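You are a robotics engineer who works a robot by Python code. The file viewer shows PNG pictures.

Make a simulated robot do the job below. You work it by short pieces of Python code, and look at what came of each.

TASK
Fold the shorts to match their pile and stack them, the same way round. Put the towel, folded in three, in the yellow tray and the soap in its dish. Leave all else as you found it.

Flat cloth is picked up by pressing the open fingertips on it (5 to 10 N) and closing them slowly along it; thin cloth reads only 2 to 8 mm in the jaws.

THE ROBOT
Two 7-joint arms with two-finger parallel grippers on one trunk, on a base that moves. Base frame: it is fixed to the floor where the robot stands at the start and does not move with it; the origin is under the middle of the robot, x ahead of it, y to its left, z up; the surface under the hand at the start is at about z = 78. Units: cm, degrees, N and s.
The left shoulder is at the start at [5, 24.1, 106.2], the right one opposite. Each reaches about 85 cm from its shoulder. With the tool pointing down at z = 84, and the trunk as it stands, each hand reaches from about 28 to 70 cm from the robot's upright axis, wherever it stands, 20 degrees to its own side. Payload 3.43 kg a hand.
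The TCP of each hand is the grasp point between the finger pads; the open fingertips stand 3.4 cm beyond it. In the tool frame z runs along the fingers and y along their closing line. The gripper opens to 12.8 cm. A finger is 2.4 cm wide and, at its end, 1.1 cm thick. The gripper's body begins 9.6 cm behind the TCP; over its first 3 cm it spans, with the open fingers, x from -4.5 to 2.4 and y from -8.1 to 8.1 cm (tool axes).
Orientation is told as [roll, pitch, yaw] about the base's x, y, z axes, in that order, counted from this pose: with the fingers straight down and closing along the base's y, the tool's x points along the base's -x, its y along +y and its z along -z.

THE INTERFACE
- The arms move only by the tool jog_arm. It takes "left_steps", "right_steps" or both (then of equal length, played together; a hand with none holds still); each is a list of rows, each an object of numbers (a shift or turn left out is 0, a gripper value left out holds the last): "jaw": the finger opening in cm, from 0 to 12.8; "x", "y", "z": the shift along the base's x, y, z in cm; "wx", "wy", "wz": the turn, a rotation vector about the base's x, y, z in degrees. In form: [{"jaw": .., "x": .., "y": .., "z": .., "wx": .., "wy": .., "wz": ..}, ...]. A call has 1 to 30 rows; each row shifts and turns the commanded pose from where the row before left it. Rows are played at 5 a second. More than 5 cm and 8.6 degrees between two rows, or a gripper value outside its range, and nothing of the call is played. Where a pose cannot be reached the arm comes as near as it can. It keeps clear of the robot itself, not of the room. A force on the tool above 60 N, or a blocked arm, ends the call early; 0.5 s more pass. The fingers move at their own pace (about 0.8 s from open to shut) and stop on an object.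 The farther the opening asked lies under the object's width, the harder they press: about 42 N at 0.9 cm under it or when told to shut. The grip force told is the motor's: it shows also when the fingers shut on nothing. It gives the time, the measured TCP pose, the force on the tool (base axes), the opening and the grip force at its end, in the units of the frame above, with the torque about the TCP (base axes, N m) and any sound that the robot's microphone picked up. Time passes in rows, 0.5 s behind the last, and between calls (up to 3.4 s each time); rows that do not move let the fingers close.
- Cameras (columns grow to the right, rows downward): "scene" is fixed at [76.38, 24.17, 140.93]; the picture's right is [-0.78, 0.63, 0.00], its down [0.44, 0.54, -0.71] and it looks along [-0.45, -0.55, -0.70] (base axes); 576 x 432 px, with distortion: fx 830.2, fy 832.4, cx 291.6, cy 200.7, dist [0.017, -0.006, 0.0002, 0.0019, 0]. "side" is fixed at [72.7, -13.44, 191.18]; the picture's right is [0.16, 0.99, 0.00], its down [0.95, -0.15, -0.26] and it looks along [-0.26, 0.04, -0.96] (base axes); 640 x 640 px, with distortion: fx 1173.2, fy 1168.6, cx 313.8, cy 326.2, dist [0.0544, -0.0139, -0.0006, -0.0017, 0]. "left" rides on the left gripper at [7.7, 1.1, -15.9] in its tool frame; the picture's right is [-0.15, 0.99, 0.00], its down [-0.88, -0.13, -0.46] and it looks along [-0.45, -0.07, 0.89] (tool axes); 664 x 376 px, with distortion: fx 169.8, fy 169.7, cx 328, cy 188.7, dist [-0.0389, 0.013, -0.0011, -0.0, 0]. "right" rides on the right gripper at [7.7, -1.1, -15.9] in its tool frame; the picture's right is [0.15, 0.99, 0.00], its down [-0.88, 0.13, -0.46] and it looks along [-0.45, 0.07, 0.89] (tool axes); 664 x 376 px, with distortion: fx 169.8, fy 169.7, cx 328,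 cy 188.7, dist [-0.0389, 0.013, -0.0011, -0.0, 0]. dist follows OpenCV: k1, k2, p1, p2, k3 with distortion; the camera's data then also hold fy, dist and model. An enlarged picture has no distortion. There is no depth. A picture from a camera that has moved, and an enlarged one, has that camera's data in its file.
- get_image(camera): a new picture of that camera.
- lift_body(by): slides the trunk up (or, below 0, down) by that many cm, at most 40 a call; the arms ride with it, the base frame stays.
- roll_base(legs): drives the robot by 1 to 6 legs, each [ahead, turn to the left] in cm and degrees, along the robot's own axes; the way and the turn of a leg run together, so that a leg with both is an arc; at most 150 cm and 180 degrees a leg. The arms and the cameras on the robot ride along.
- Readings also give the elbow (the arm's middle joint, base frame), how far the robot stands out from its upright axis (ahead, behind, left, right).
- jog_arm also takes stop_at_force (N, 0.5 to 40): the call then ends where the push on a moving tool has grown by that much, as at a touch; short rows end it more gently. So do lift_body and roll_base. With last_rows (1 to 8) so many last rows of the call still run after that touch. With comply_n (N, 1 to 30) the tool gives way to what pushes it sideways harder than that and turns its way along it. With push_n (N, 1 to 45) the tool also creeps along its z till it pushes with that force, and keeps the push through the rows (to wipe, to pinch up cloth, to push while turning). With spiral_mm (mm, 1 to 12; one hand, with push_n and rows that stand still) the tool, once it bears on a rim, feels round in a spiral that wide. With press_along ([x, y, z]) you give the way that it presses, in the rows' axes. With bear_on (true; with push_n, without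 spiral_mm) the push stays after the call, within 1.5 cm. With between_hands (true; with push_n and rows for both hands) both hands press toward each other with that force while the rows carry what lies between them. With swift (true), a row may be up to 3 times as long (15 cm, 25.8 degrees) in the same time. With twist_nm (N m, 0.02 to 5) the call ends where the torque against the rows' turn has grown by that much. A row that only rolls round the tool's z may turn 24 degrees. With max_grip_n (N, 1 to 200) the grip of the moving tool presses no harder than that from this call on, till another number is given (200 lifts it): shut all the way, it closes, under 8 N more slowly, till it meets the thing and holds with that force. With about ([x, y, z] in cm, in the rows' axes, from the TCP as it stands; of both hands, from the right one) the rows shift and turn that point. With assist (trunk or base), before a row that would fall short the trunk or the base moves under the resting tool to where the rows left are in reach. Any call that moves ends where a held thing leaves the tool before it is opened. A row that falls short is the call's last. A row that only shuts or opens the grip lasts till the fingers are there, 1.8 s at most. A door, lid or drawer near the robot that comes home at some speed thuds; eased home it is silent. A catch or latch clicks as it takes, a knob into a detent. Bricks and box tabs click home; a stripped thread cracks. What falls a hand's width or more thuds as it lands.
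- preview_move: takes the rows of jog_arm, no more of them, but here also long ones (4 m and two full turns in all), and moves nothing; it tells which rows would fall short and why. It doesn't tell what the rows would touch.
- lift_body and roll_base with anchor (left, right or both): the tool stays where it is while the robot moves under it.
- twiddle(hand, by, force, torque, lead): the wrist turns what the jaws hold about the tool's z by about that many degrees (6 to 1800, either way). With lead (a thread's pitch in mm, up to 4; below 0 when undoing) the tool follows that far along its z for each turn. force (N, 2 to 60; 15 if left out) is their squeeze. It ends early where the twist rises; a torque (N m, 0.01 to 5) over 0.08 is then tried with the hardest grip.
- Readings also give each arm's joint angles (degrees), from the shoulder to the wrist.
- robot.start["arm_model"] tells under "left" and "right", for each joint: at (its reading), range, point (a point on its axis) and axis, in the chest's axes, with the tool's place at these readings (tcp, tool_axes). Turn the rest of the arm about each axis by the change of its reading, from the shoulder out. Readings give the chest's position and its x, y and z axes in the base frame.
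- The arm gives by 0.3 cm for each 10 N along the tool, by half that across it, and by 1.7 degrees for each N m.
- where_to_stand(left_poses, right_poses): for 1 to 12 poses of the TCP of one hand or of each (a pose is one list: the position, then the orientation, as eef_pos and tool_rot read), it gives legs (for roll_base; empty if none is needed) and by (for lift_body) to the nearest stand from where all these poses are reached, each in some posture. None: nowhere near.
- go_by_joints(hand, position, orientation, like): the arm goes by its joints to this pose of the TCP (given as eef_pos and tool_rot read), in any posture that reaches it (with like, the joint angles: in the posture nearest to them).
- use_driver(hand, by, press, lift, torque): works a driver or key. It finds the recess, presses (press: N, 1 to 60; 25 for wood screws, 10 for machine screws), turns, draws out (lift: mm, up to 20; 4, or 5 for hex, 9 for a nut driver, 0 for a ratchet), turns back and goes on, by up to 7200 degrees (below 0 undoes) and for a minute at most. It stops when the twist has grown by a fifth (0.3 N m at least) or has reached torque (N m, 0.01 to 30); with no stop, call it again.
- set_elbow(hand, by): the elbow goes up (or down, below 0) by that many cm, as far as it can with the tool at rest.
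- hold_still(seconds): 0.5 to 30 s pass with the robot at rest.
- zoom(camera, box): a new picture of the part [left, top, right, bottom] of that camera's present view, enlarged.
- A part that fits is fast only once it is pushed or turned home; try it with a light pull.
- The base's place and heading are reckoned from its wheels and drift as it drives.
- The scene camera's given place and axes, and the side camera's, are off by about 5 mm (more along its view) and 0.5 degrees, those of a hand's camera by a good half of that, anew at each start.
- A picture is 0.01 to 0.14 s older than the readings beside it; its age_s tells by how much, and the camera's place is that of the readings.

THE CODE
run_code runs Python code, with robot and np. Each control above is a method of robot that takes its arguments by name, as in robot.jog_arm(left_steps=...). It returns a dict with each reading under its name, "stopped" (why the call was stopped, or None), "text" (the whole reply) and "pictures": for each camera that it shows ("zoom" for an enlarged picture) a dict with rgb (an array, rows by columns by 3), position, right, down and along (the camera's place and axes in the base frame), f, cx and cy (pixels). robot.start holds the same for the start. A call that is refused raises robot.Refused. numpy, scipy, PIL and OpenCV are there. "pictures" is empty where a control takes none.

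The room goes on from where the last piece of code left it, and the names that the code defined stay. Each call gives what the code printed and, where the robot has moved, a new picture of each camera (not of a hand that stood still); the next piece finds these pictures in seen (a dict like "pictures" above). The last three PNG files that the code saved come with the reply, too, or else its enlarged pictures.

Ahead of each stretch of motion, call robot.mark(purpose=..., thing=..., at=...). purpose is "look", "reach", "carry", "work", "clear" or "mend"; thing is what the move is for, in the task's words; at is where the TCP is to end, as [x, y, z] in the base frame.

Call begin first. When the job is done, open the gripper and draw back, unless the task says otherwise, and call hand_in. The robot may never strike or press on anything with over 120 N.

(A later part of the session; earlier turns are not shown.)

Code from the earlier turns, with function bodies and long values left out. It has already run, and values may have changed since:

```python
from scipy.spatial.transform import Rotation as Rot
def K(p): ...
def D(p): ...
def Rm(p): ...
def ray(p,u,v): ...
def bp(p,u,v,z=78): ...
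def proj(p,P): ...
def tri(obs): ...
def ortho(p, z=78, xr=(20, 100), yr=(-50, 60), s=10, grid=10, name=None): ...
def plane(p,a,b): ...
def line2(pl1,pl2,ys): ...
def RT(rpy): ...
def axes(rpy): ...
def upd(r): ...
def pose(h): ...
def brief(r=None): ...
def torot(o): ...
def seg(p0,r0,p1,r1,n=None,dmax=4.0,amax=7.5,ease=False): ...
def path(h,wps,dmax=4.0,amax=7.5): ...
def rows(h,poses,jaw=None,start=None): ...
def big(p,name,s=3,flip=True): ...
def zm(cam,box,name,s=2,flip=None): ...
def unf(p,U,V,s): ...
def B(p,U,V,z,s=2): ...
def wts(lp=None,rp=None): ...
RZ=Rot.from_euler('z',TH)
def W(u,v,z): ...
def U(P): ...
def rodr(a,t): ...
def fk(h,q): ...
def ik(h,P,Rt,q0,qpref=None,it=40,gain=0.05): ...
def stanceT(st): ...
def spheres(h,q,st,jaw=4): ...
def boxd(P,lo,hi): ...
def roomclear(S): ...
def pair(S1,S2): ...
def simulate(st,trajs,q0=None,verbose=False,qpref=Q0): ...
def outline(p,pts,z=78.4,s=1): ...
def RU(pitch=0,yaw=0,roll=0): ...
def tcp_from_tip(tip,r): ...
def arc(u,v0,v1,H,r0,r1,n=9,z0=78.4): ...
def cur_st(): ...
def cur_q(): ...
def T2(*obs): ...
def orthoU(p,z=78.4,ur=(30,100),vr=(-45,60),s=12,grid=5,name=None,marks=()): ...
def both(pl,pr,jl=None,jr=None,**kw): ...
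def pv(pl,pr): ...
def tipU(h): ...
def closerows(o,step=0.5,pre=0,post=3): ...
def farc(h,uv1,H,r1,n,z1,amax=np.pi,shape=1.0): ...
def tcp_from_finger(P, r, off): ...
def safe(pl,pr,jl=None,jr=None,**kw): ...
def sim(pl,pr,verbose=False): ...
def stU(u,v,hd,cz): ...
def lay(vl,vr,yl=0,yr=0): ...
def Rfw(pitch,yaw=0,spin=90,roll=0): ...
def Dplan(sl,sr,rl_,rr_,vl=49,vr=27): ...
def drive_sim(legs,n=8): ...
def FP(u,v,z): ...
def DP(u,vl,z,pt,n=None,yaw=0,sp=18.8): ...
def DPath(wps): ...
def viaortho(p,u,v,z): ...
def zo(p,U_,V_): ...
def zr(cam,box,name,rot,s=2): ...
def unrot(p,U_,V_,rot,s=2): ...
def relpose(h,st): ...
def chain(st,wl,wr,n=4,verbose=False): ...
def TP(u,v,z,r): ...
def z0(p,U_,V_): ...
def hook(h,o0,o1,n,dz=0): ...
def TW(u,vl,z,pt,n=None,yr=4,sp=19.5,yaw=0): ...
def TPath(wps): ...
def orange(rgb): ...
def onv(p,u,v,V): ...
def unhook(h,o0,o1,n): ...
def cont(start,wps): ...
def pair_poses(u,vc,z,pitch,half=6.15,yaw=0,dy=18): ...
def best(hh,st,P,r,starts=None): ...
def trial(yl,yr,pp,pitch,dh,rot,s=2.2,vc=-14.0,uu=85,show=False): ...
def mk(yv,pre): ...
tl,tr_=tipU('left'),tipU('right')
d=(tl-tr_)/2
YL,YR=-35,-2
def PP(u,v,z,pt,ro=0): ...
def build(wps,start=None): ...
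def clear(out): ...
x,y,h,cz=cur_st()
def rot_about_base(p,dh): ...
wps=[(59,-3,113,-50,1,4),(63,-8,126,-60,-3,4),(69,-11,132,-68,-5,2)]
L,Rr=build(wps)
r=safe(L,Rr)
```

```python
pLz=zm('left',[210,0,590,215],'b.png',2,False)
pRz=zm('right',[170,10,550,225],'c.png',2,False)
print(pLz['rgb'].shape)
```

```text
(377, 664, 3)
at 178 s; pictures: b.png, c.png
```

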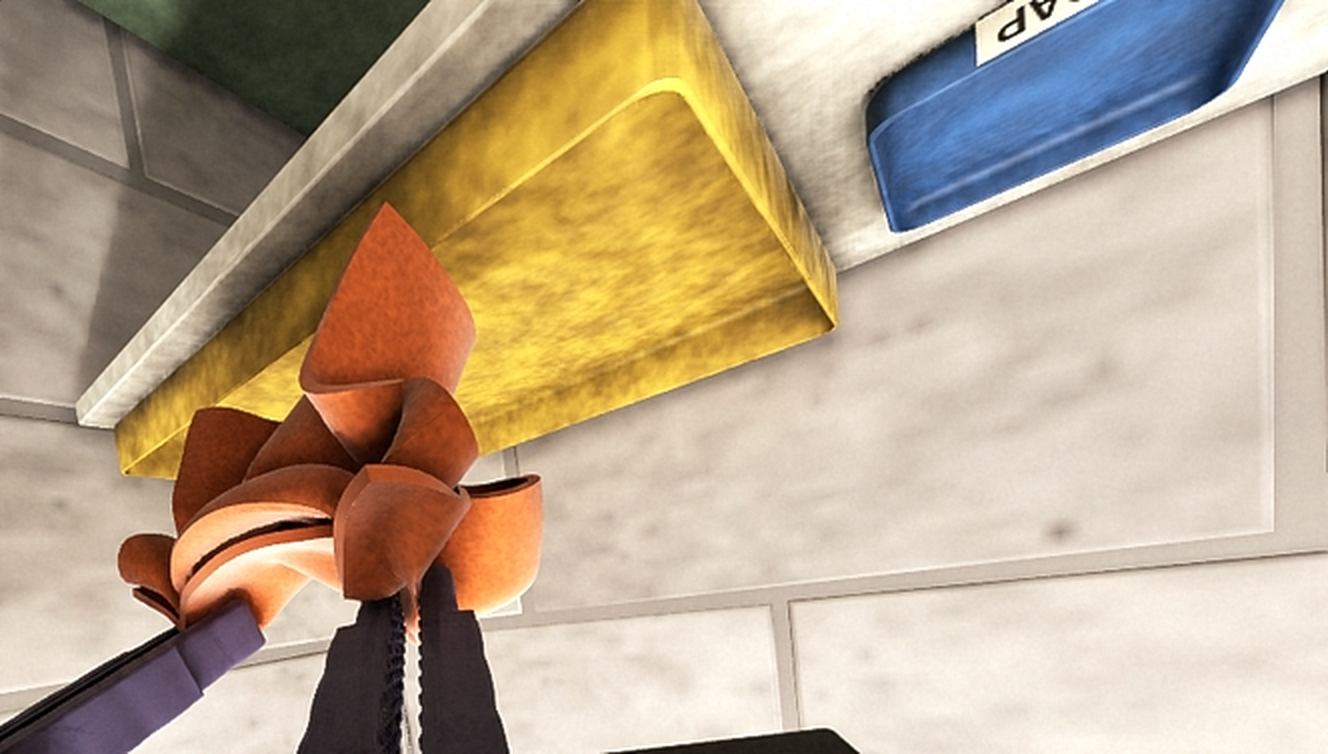

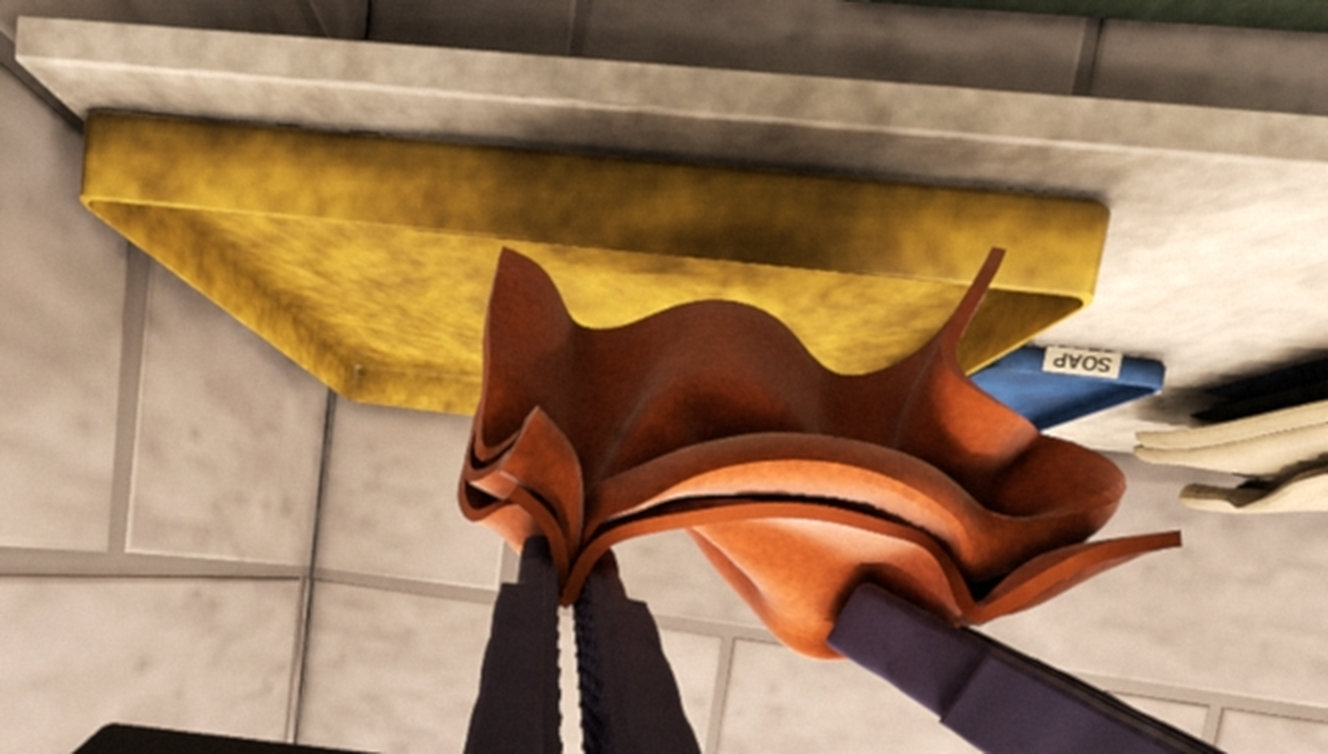

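```python
for nm,a,b in [('cornerL',(386,201),(998,250)),('cornerR',(197,409),(503,248)),('rimFL',(675,82),(1090,302)),('rimFR',(122,472),(85,200))]:
    X,e=tri([(pLz,a[0]/2,a[1]/2),(pRz,b[0]/2,b[1]/2)]); print(nm,np.round(U(X),1),e)
for nm,p,a in [('FL',pLz,(675,82)),('BL',pLz,(835,327)),('FR',pLz,(122,472)),('FLr',pRz,(1090,302)),('FRr',pRz,(85,200)),('BRr',pRz,(343,400))]:
    print(nm,np.round(U(bp(p,a[0]/2,a[1]/2,117.4)),1))
for nm,p,a in [('dishFR',pLz,(868,140)),('dishBR',pLz,(893,232)),('dishBL',pLz,(1215,100)),('dishFL r',pRz,(1163,388))]:
    print(nm,np.round(U(bp(p,a[0]/2,a[1]/2,115.0)),1))
```

```text
cornerL [ 68.3  -3.4 119.9] [0.11, 0.11]
cornerR [ 70.4 -19.9 120.2] [0.0, 0.0]
rimFL [ 73.3   3.4 118.5] [0.13, 0.13]
rimFR [ 74.5 -40.5 117.8] [0.09, 0.09]
FL [ 75.1   2.9 117.4]
BL [104.3   3.1 117.4]
FR [ 74.9 -41.7 117.4]
FLr [ 75.1   4.7 117.4]
FRr [ 75.5 -41.5 117.4]
BRr [107.2 -42.5 117.4]
dishFR [ 88.6   6.5 115. ]
dishBR [ 99.3   6.6 115. ]
dishBL [ 99.9  17.4 115. ]
dishFL r [ 88.4  19.8 115. ]
at 178 s; pictures: none, as the robot has not moved
```

```python
pL2=zm('left',[260,40,400,180],'b.png',2,True)
pR2=zm('right',[400,65,520,185],'c.png',2,True)
C=tri([(pLz,193,100.5),(pRz,499,125)])[0]
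for nm,a,cands in [('K1',(303,385),[(960,320),(950,340),(943,350),(955,365),(975,385)]),('K2',(475,330),[(975,295),(965,315),(950,335),(935,348)]),('K3',(405,380),[(975,385),(1000,405),(1035,430)])]:
    for b in cands:
        X,e=tri([(pLz,a[0]/2,a[1]/2),(pRz,b[0]/2,b[1]/2)]); print(nm,b,np.round(U(X)-U(C),1),e)
print(U(pLz['position']),U(pRz['position']))
```

```text
K1 (960, 320) [-2.6 -2.3  4.3] [0.79, 0.79]
K1 (950, 340) [-2.4 -2.3  4.5] [0.53, 0.53]
K1 (943, 350) [-2.3 -2.4  4.6] [0.4, 0.4]
K1 (955, 365) [-2.6 -2.   4.9] [0.25, 0.25]
K1 (975, 385) [-2.9 -1.5  5.4] [0.07, 0.07]
K2 (975, 295) [2.4 0.5 1.9] [1.58, 1.58]
K2 (965, 315) [2.6 0.5 2.1] [1.27, 1.27]
K2 (950, 335) [3.  0.4 2.3] [0.93, 0.93]
K2 (935, 348) [3.4 0.2 2.4] [0.68, 0.68]
K3 (975, 385) [-0.2 -0.1  4.8] [0.51, 0.51]
K3 (1000, 405) [-0.8  0.5  5.3] [0.31, 0.31]
K3 (1035, 430) [-1.6  1.2  6. ] [0.08, 0.08]
[ 54.34623546   8.62549657 132.16      ] [ 47.74912856 -14.90032288 132.08      ]
at 183 s; pictures: b.png, c.png
```

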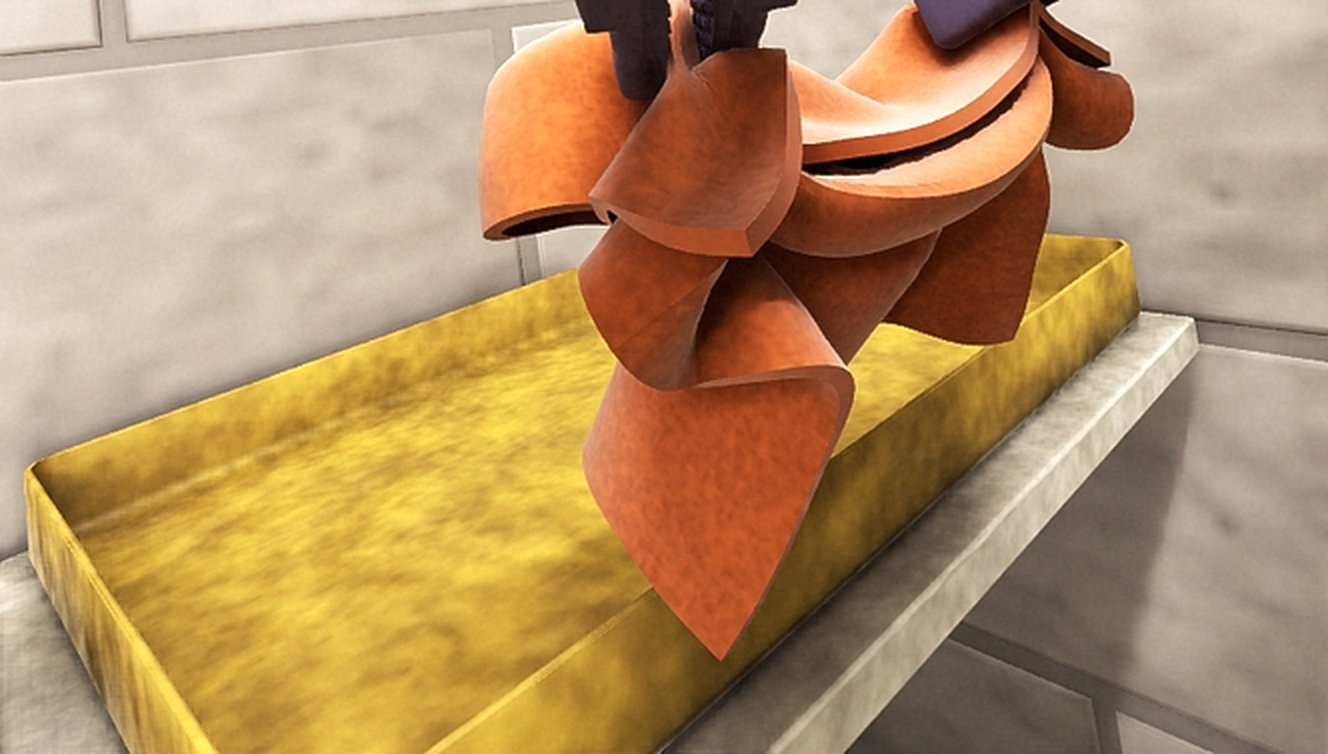

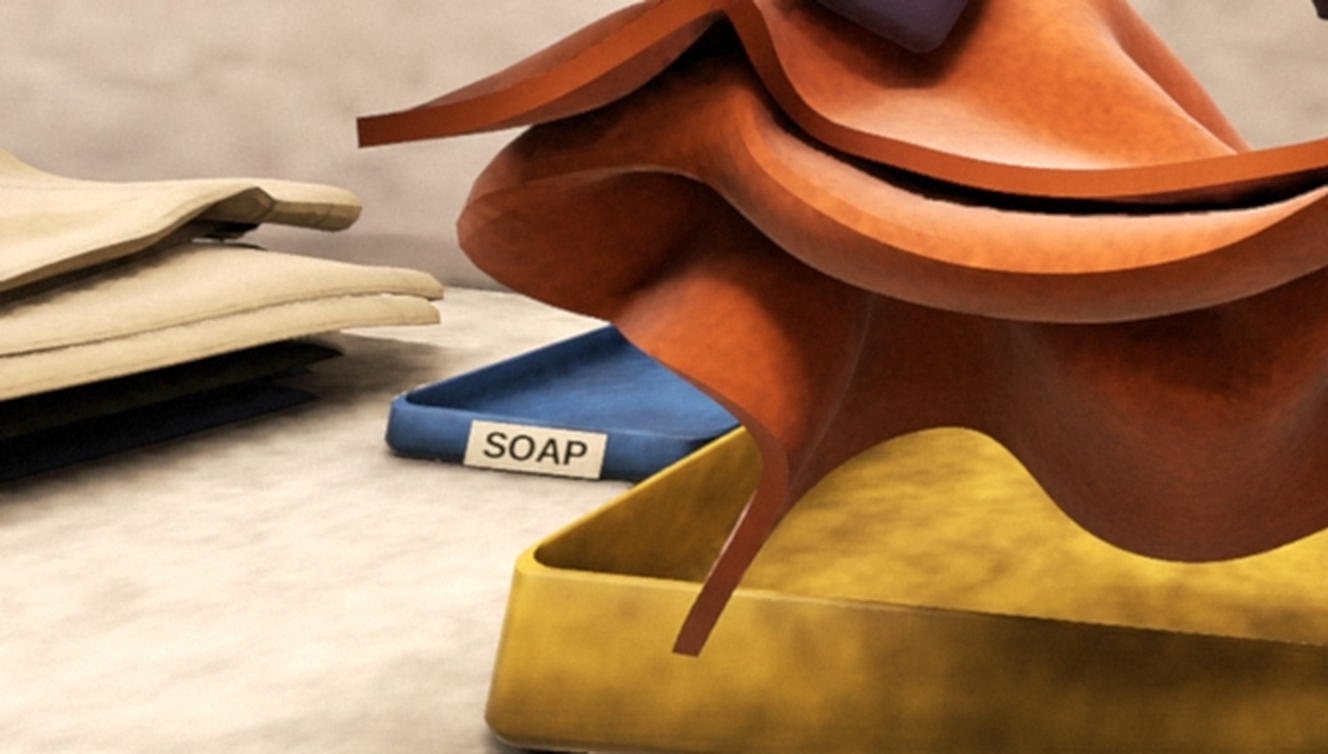

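```python
wps=[(80,-12,132.2,-73,-5,3),(90,-12.5,130.8,-75,-5,3),(94.6,-12.5,128.0,-76,-5,2),(95,-12.8,126.0,-76,-5,1),(94.6,-13.8,125.0,-75.5,-5,1),(93.7,-14.7,124.1,-74,-5,1),(92.4,-15.2,123.0,-71.5,-5,1)]
L,Rr=build(wps)
L2,R2=build([(85,-15.5,115.6,-51,-4,7)],(L[-1],Rr[-1]))
res,out=simulate(cur_st(),{'left':L+L2,'right':Rr+R2},q0=cur_q(),qpref=None); print(res,clear(out))
print(pv(L+L2,Rr+R2))
```

```text
{'lerr': 0.0, 'lshelf': 4.4, 'lwall': 35.0, 'lq4': 38.1, 'llim': 15.7, 'rerr': 0.0, 'rshelf': 4.4, 'rwall': 11.0, 'rq4': 46.6, 'rlim': 14.9, 'pair': 2.0} {'lrim': 2.3, 'llrim': 2.3, 'lpile': 8.7, 'ldish': 7.8, 'rrim': 1.6, 'rlrim': 14.0, 'rpile': 30.2, 'rdish': 20.4}
every row is in reach
at 187 s; pictures: scene, side
```

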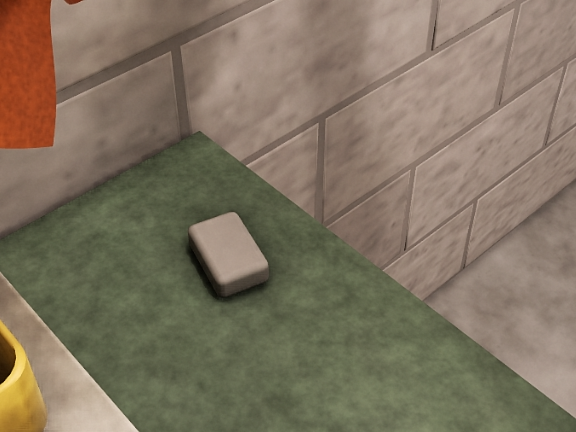

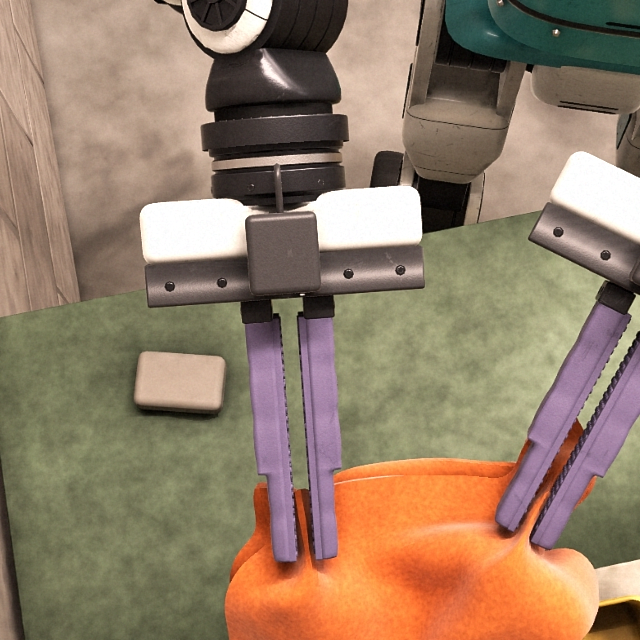

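```python
wps=[(71,-11.2,132.2,-69,-5,1),(86,-12.3,132,-74,-5,5),(92,-12.5,130.6,-76,-5,3),(95.2,-12.5,128.4,-76,-5,3),(95.8,-12.5,127.0,-76,-5,2),(95.8,-12.9,126.0,-76,-5,1),(95.4,-13.8,125.0,-75.5,-5,1),(94.5,-14.7,124.1,-74,-5,1),(93.2,-15.2,123.0,-71.5,-5,1)]
L,Rr=build(wps)
robot.mark(purpose='carry',thing='folded towel',at=[float(v) for v in PP(85,-15.5,115.6,-51,-4)[0][0]])
r=safe(L,Rr)
print(tipU('left'),tipU('right'))
zm('left',[200,20,480,200],'b.png')
zm('right',[250,20,530,200],'c.png')
```

```text
t=191.4 stopped=None base=[16.36, 25.5, -17.2] chest=[16.31, 25.8, 121.75] out=[87.0, 28.0, 30.0, 40.0]
  left: [91.49, -3.37, 123.96] [-0.5, -71.8, -36.7] F=[1.0, 4.1, 1.2] open=0.73 grip=25.5 elbow=[55.0, 33.8, 130.1] q=[107.2, -5.8, -113.1, 35.2, -102.4, 25.6, -134.8]
  right: [90.39, -15.81, 124.03] [0.5, -71.3, -4.8] F=[-0.2, 1.4, -0.7] open=0.78 grip=36.7 elbow=[38.3, -16.7, 128.3] q=[103.5, 22.1, -98.9, 48.6, -105.6, 27.3, -150.9]
  >> left joints allow a turn about the tool's z of: [30.0, -320.0] | right joints allow a turn about the tool's z of: [360.0, -20.0] | stops so far: 1
[ 93.69  -9.91 122.9 ] [ 92.71 -20.6  122.94]
at 192 s; pictures: scene, right, left, side, b.png, c.png
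```

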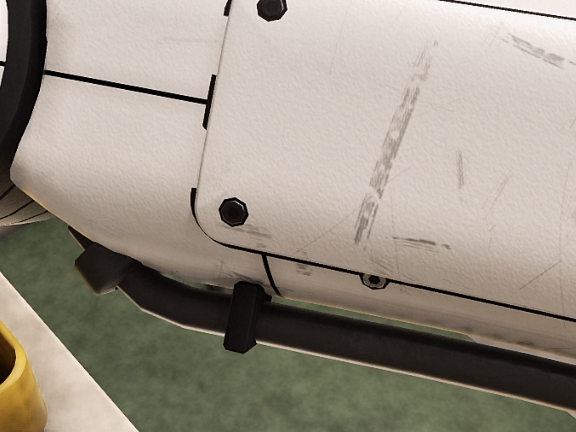

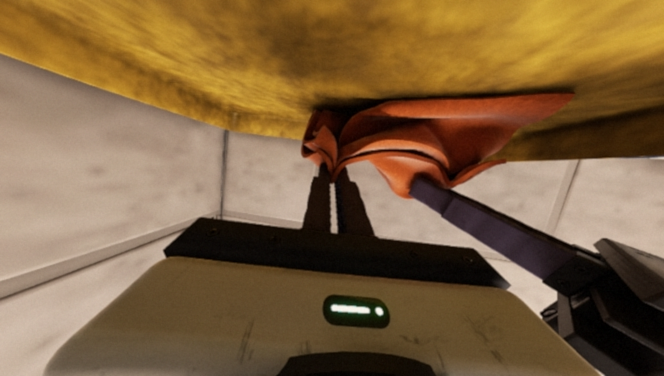

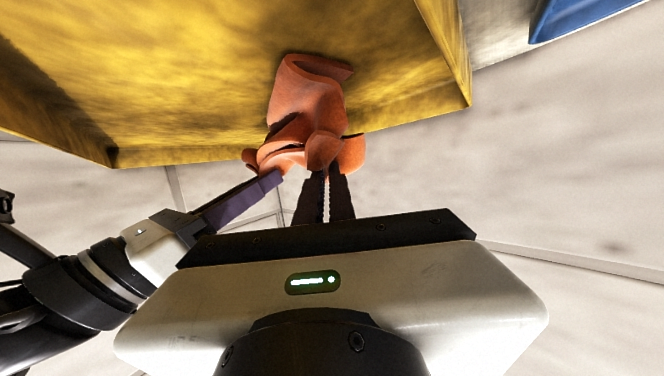

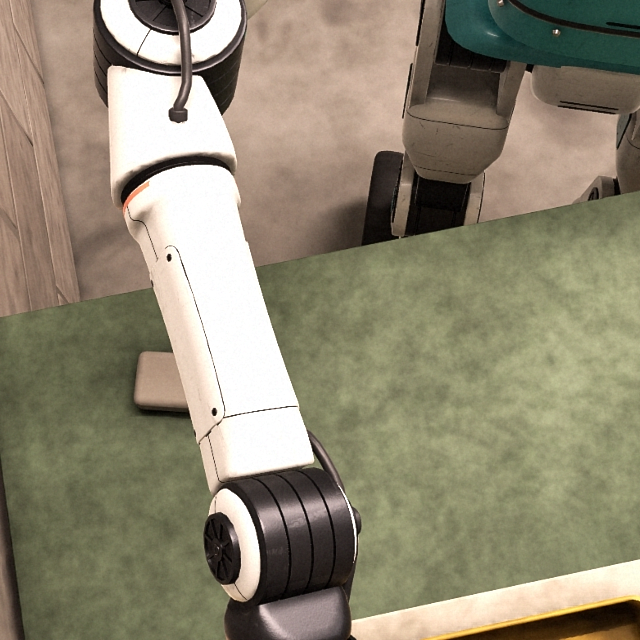

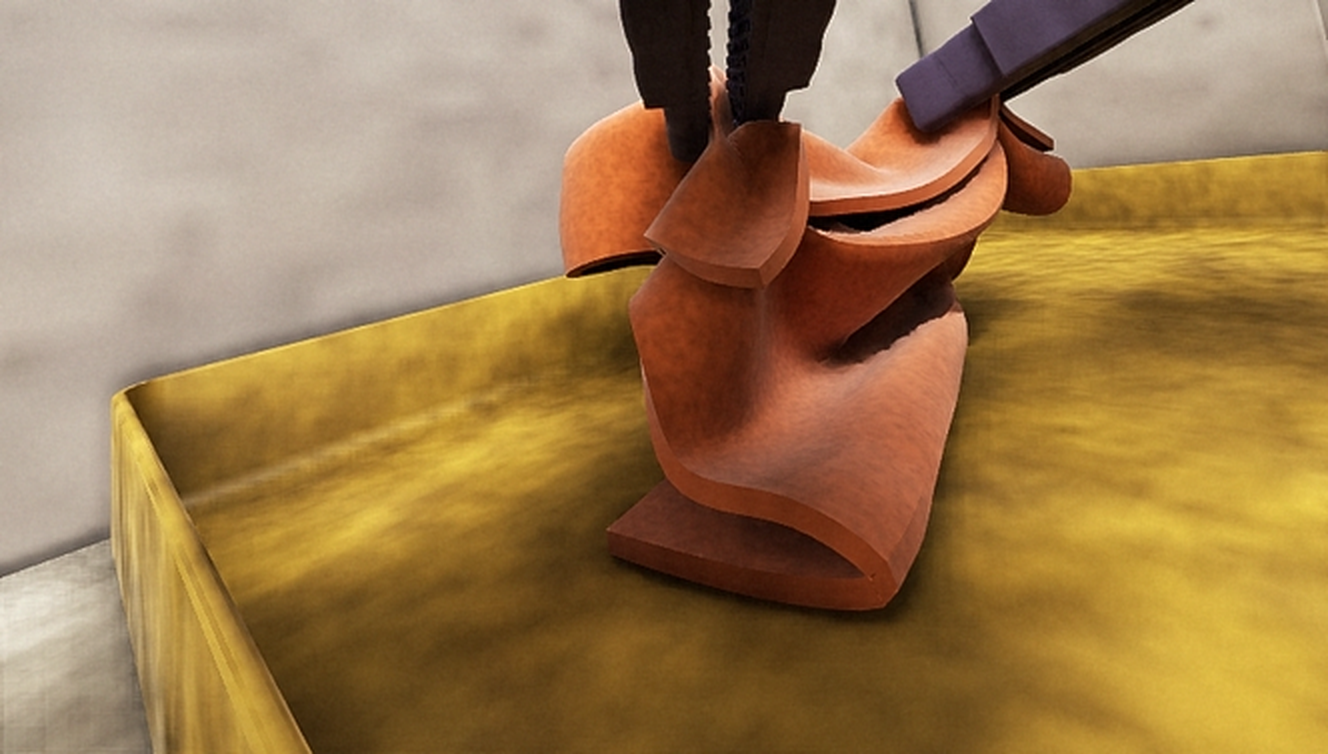

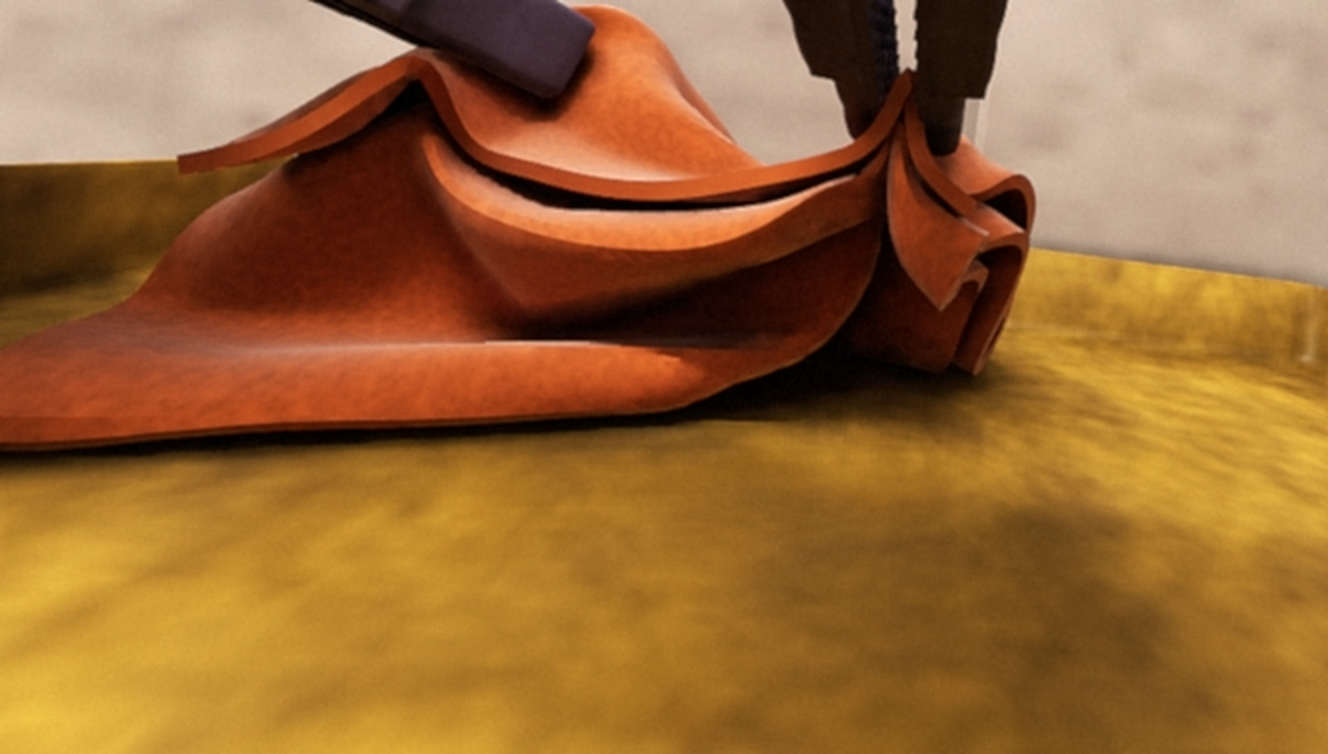

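```python
pL3=zm('left',[240,35,400,185],'b.png',2,True)
pR3=zm('right',[400,60,600,200],'c.png',2,True)
pR4=zm('right',[285,85,425,195],'a.png',2,True)
print(pL3['rgb'].shape,pR3['rgb'].shape)
```

```text
(377, 664, 3) (377, 664, 3)
at 192 s; pictures: b.png, c.png, a.png
```

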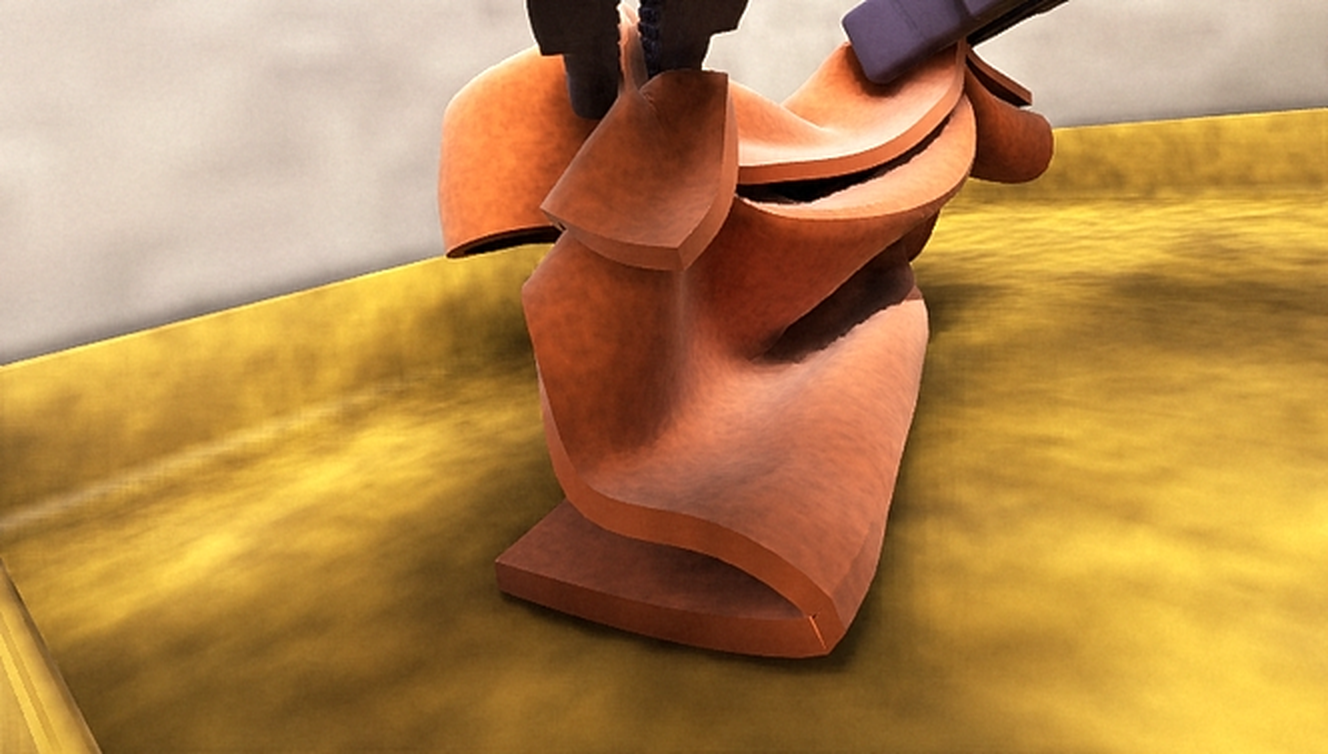

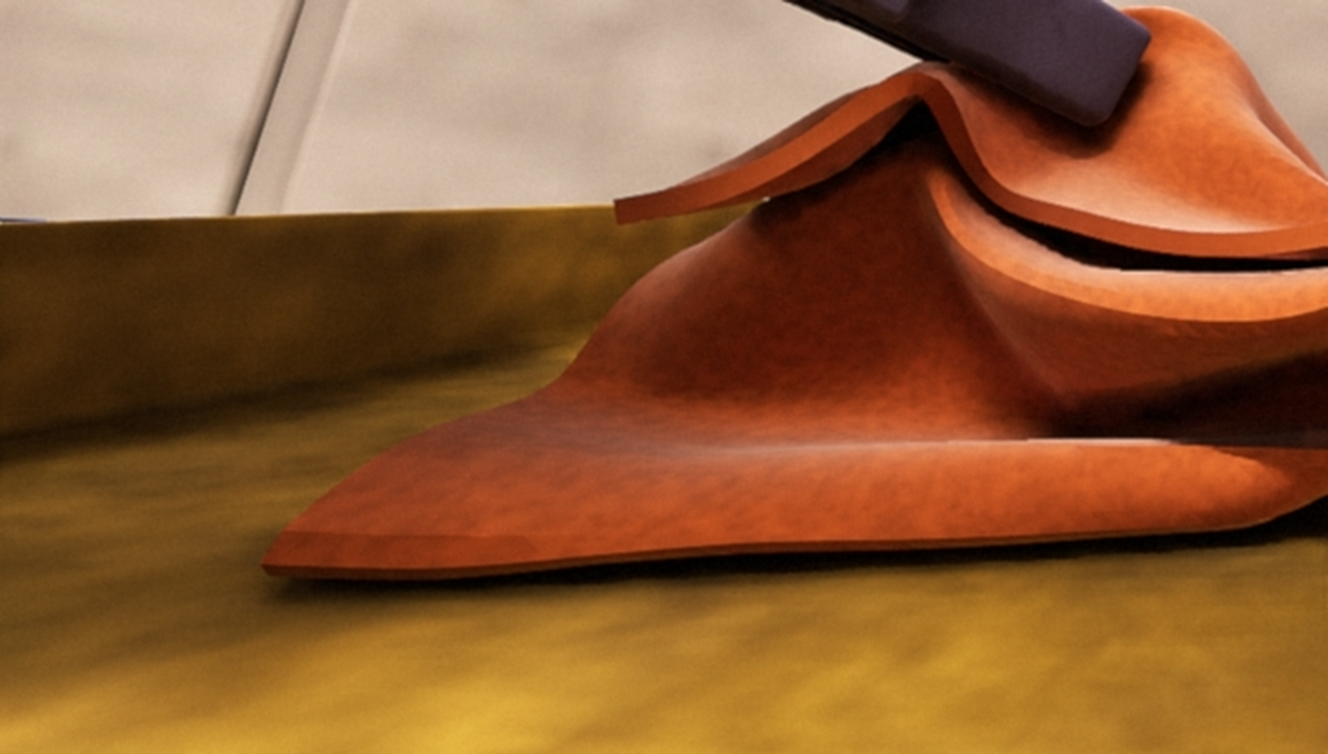

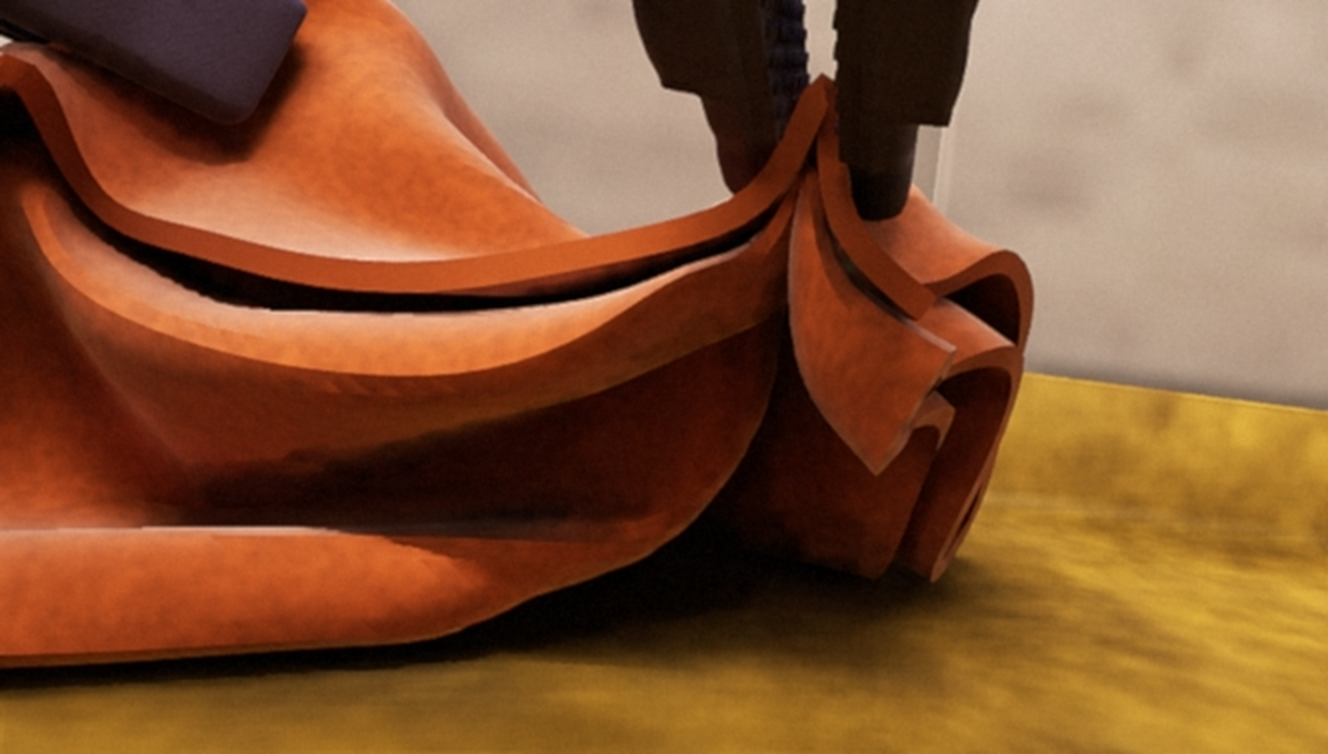

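```python
def fl(a): return ((1328-a[0])/2-0.5,(754-a[1])/2-0.5)
X,e=tri([(pL3,*fl((828,652))),(pR3,*fl((264,572)))]); print('fold end',np.round(U(X),1),e)
zf=X[2]
for nm,p,a in [('corner',pL3,(497,590)),('fold mid',pR3,(900,555)),('fold r',pR4,(440,640)),('rightcorner',pR4,(880,578)),('loop r',pR4,(935,582))]:
    print(nm,np.round(U(bp(p,*fl(a),zf)),1),np.round(U(bp(p,*fl(a),113.6)),1))
X,e=tri([(pL3,*fl((680,268))),(pR3,*fl((616,224)))]); print('top corner',np.round(U(X),1),e)
X,e=tri([(pL3,*fl((585,505))),(pR3,*fl((550,388)))]); print('side edge bend',np.round(U(X),1),e)
X,e=tri([(pL3,*fl((523,290))),(pR3,*fl((640,275)))]); print('side edge upper',np.round(U(X),1),e)
print(U(pL3['position']),U(pR3['position']))
```

```text
fold end [ 85.5  -4.2 114.9] [0.18, 0.18]
corner [ 90.5  -2.8 114.9] [ 92.9  -4.2 113.6]
fold mid [ 87.4 -10.7 114.9] [ 90.3  -9.1 113.6]
fold r [ 89.9 -15.5 114.9] [ 93.3 -14.8 113.6]
rightcorner [ 95.1 -22.5 114.9] [ 99.5 -23.1 113.6]
loop r [ 95.3 -23.6 114.9] [ 99.7 -24.4 113.6]
top corner [ 87.8  -4.9 119.2] [0.02, 0.02]
side edge bend [ 89.1  -3.5 116.2] [0.0, 0.0]
side edge upper [ 90.1  -3.6 118.5] [0.55, 0.55]
[ 78.56664792   4.35723928 121.67      ] [ 71.99293663 -19.09964073 121.86      ]
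at 192 s; pictures: none, as the robot has not moved
```

```python
wps=[(90.8,-15.4,122.7,-68,-4.5,2),(88.0,-15.5,122.0,-63,-4,2),(85.6,-15.5,120.6,-58,-3.5,2),(83.8,-15.5,118.4,-52,-3,3)]
L,Rr=build(wps)
res,out=simulate(cur_st(),{'left':L,'right':Rr},q0=cur_q(),qpref=None); print(res,clear(out))
r=safe(L,Rr)
print(tipU('left'),tipU('right'))
pL3=zm('left',[200,70,440,240],'b.png',2,True)
pR3=zm('right',[270,60,570,240],'c.png',2,True)
```

```text
{'lerr': 0.0, 'lshelf': 6.3, 'lwall': 34.9, 'lq4': 39.2, 'llim': 16.2, 'rerr': 0.0, 'rshelf': 6.5, 'rwall': 15.7, 'rq4': 53.1, 'rlim': 13.7, 'pair': 2.1} {'lrim': 2.6, 'llrim': 2.6, 'lpile': 10.1, 'ldish': 9.9, 'rrim': 3.2, 'rlrim': 15.1, 'rpile': 32.2, 'rdish': 22.4}
t=193.9 stopped=None base=[16.37, 25.51, -17.2] chest=[16.31, 25.82, 121.75] out=[79.0, 28.0, 30.0, 46.0]
  left: [82.23, -4.46, 120.55] [-0.4, -51.6, -35.1] F=[0.6, -0.4, 0.1] open=0.73 grip=25.6 elbow=[53.5, 33.0, 133.0] q=[112.8, -7.9, -108.4, 43.8, -90.8, 49.5, -137.9]
  right: [81.84, -16.58, 120.51] [-0.2, -51.8, -2.1] F=[-0.3, 2.6, 0.7] open=0.78 grip=36.6 elbow=[34.0, -20.8, 130.1] q=[108.5, 32.5, -98.3, 63.4, -93.1, 49.0, -159.5]
  >> left joints allow a turn about the tool's z of: [30.0, -310.0] | right joints allow a turn about the tool's z of: [330.0, -10.0] | stops so far: 1
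[ 84.   -10.13 118.44] [ 83.59 -20.8  118.41]
at 194 s; pictures: scene, right, left, side, b.png, c.png
```

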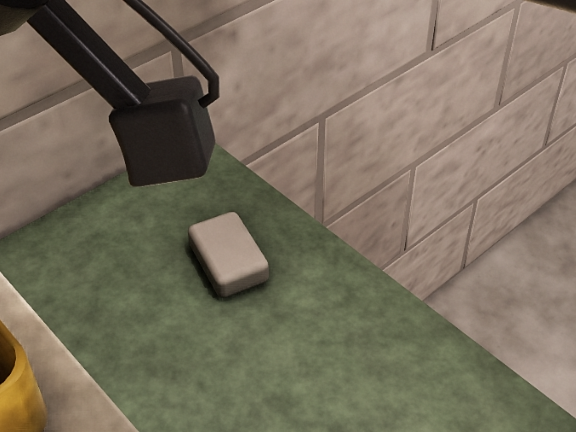

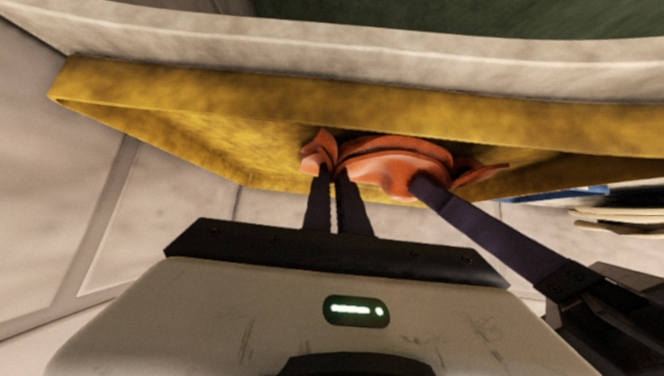

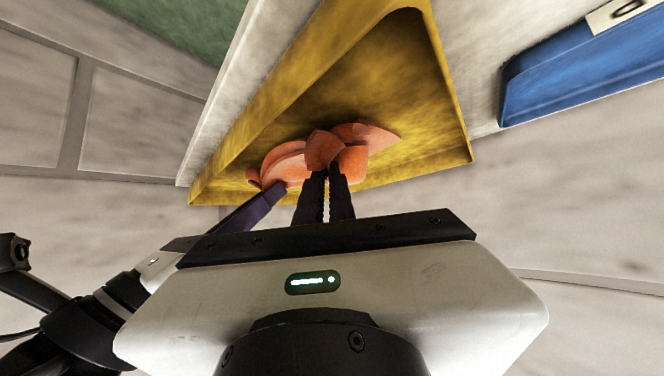

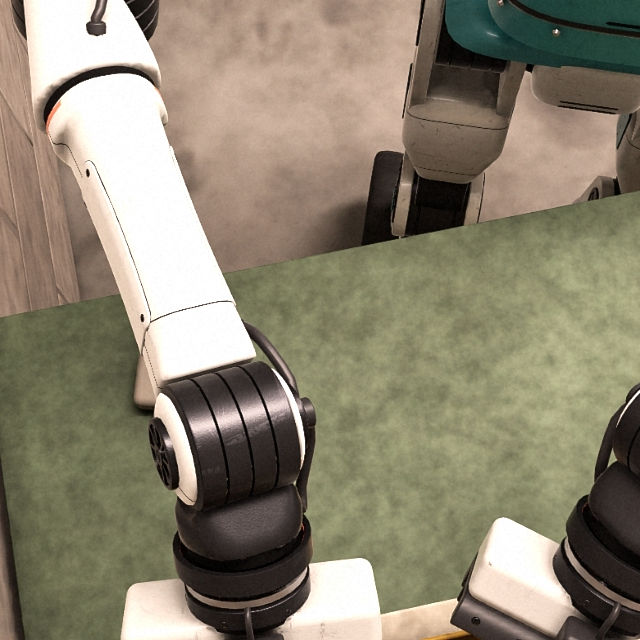

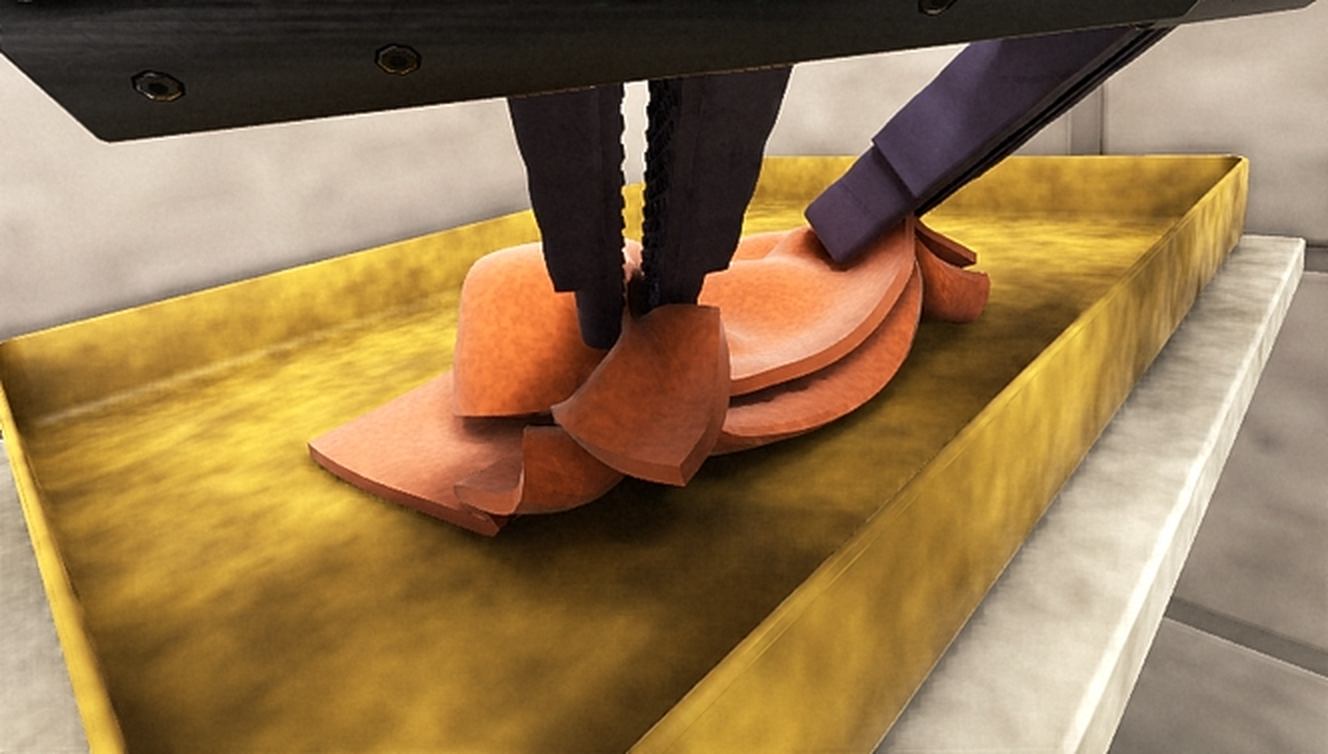

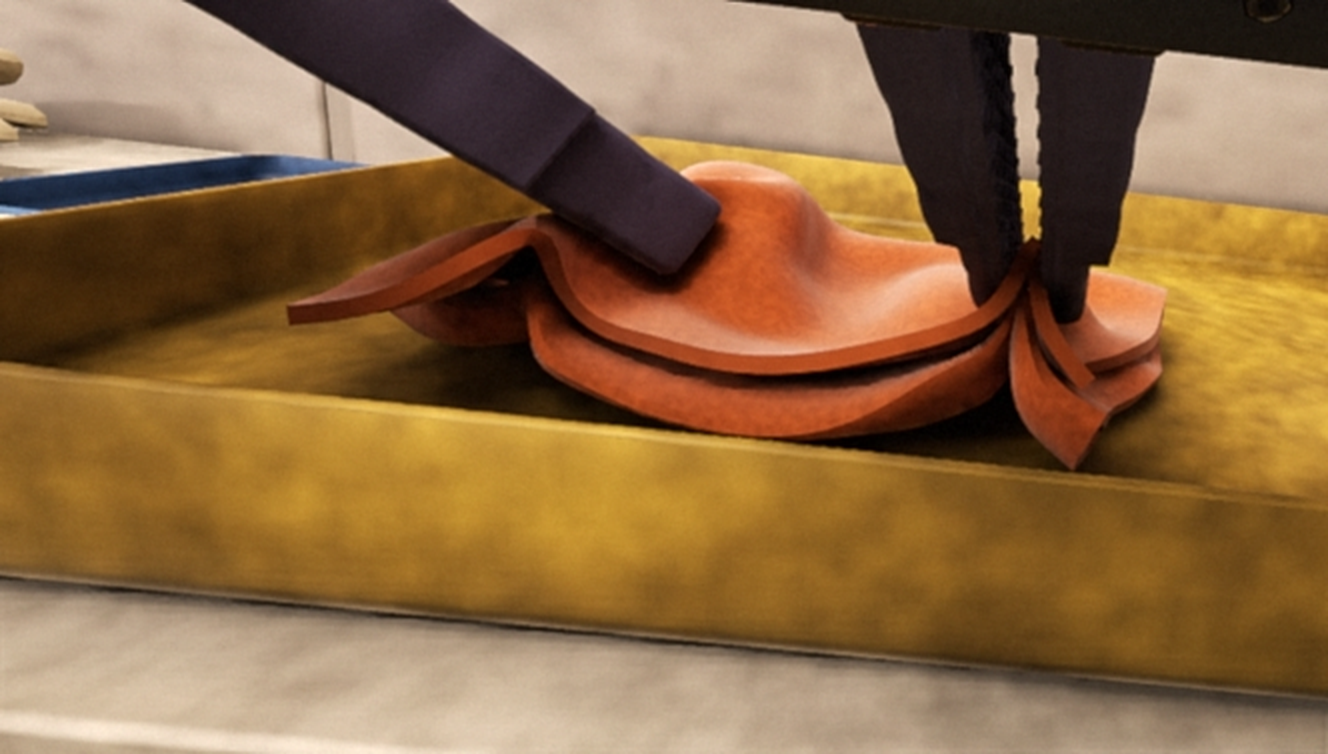

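```python
pL4=zm('left',[315,105,415,165],'b.png',2,True)
for z_ in (113.8,114.5):
    print(z_,[ (nm,np.round(U(bp(pL3,*fl(a),z_)),1)) for nm,a in [('corner',(308,455)),('pleat',(495,535)),('fold',(560,512))]])
X,e=tri([(pL3,*fl((683,486))),(pR3,*fl((289,322)))]); print('top corner',np.round(U(X),1),e)
X,e=tri([(pL3,*fl((985,300))),(pR3,*fl((1105,415)))]); print('right fold corner',np.round(U(X),1),e)
```

```text
113.8 [('corner', array([ 92.5,  -3.3, 113.8])), ('pleat', array([ 83.9,  -4.7, 113.8])), ('fold', array([ 83.3,  -6.3, 113.8]))]
114.5 [('corner', array([ 91. ,  -2.9, 114.5])), ('pleat', array([ 82.9,  -4.2, 114.5])), ('fold', array([ 82.4,  -5.7, 114.5]))]
top corner [ 77.3  -4.9 117.4] [0.02, 0.02]
right fold corner [ 79.3 -22.4 115.8] [0.53, 0.53]
at 194 s; pictures: b.png
```

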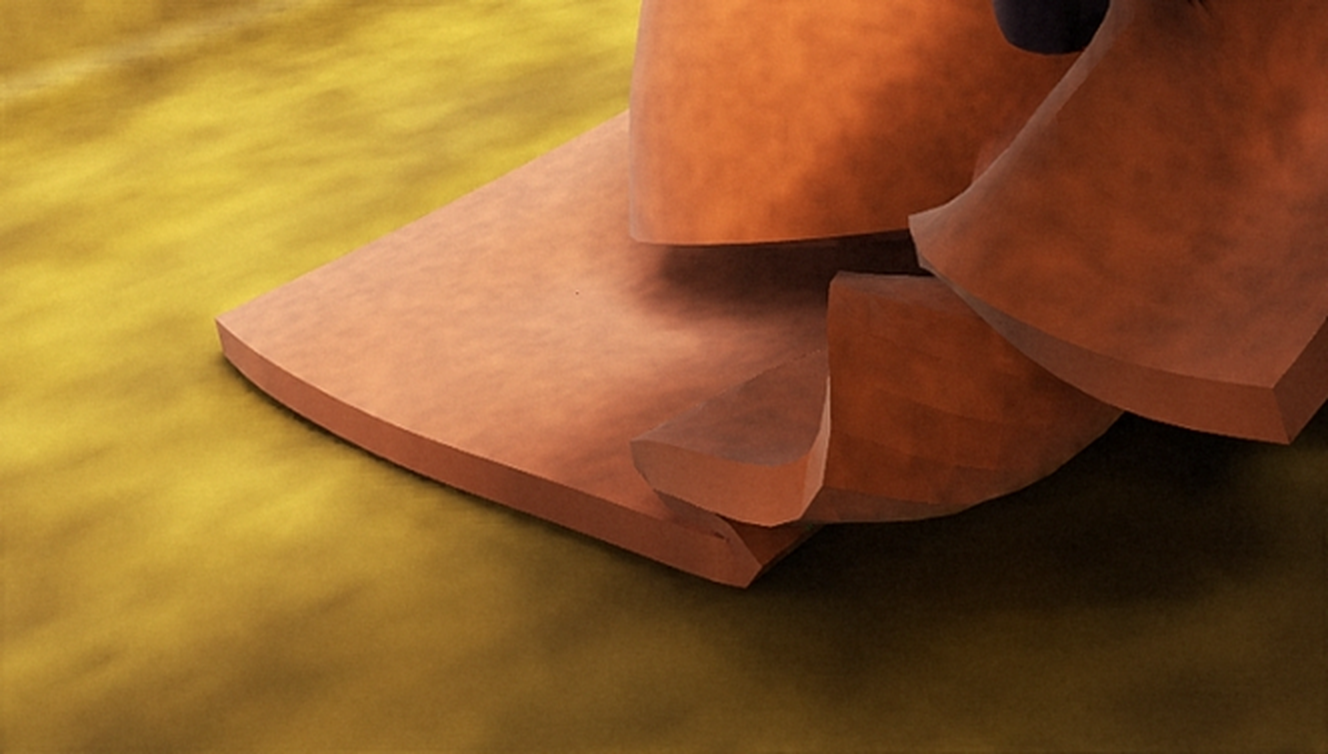

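```python
P0,R0l=pose('left')
robot.mark(purpose='mend',thing='folded towel',at=[float(v) for v in P0+[0,0,4.2]])
pl=[(P0+[0,0,dz]+RZ.apply([0,-0.1*dz,0]),R0l) for dz in (0.8,2.0,3.3,4.2)]
print(sim(pl,None))
r=safe(pl,None)
pL4=zm('left',[270,70,420,180],'b.png',2,True)
pR3=zm('right',[270,60,570,240],'c.png',2,True)
```

```text
{'lerr': 0.0, 'lshelf': 8.0, 'lwall': 34.6, 'lq4': 35.1, 'llim': 12.0, 'rerr': 0.0, 'rshelf': 7.2, 'rwall': 15.7, 'rq4': 64.3, 'rlim': 13.5, 'pair': 2.0}
t=195.1 stopped=None base=[16.37, 25.51, -17.2] chest=[16.3, 25.82, 121.75] out=[79.0, 28.0, 30.0, 46.0]
  left: [82.23, -4.86, 124.78] [-0.1, -51.7, -35.4] F=[-0.2, 1.6, 0.1] open=0.73 grip=25.4 elbow=[52.1, 31.3, 133.7] q=[114.4, -11.7, -104.6, 34.3, -87.0, 53.8, -145.9]
  right: [81.84, -16.59, 120.51] [-0.1, -51.9, -2.1] F=[-0.4, 2.7, 0.7] open=0.78 grip=36.4 elbow=[34.0, -20.8, 130.1] q=[108.5, 32.5, -98.2, 63.4, -93.1, 48.9, -159.5]
  >> left joints allow a turn about the tool's z of: [20.0, -320.0] | stops so far: 1
at 195 s; pictures: scene, left, side, b.png, c.png
```

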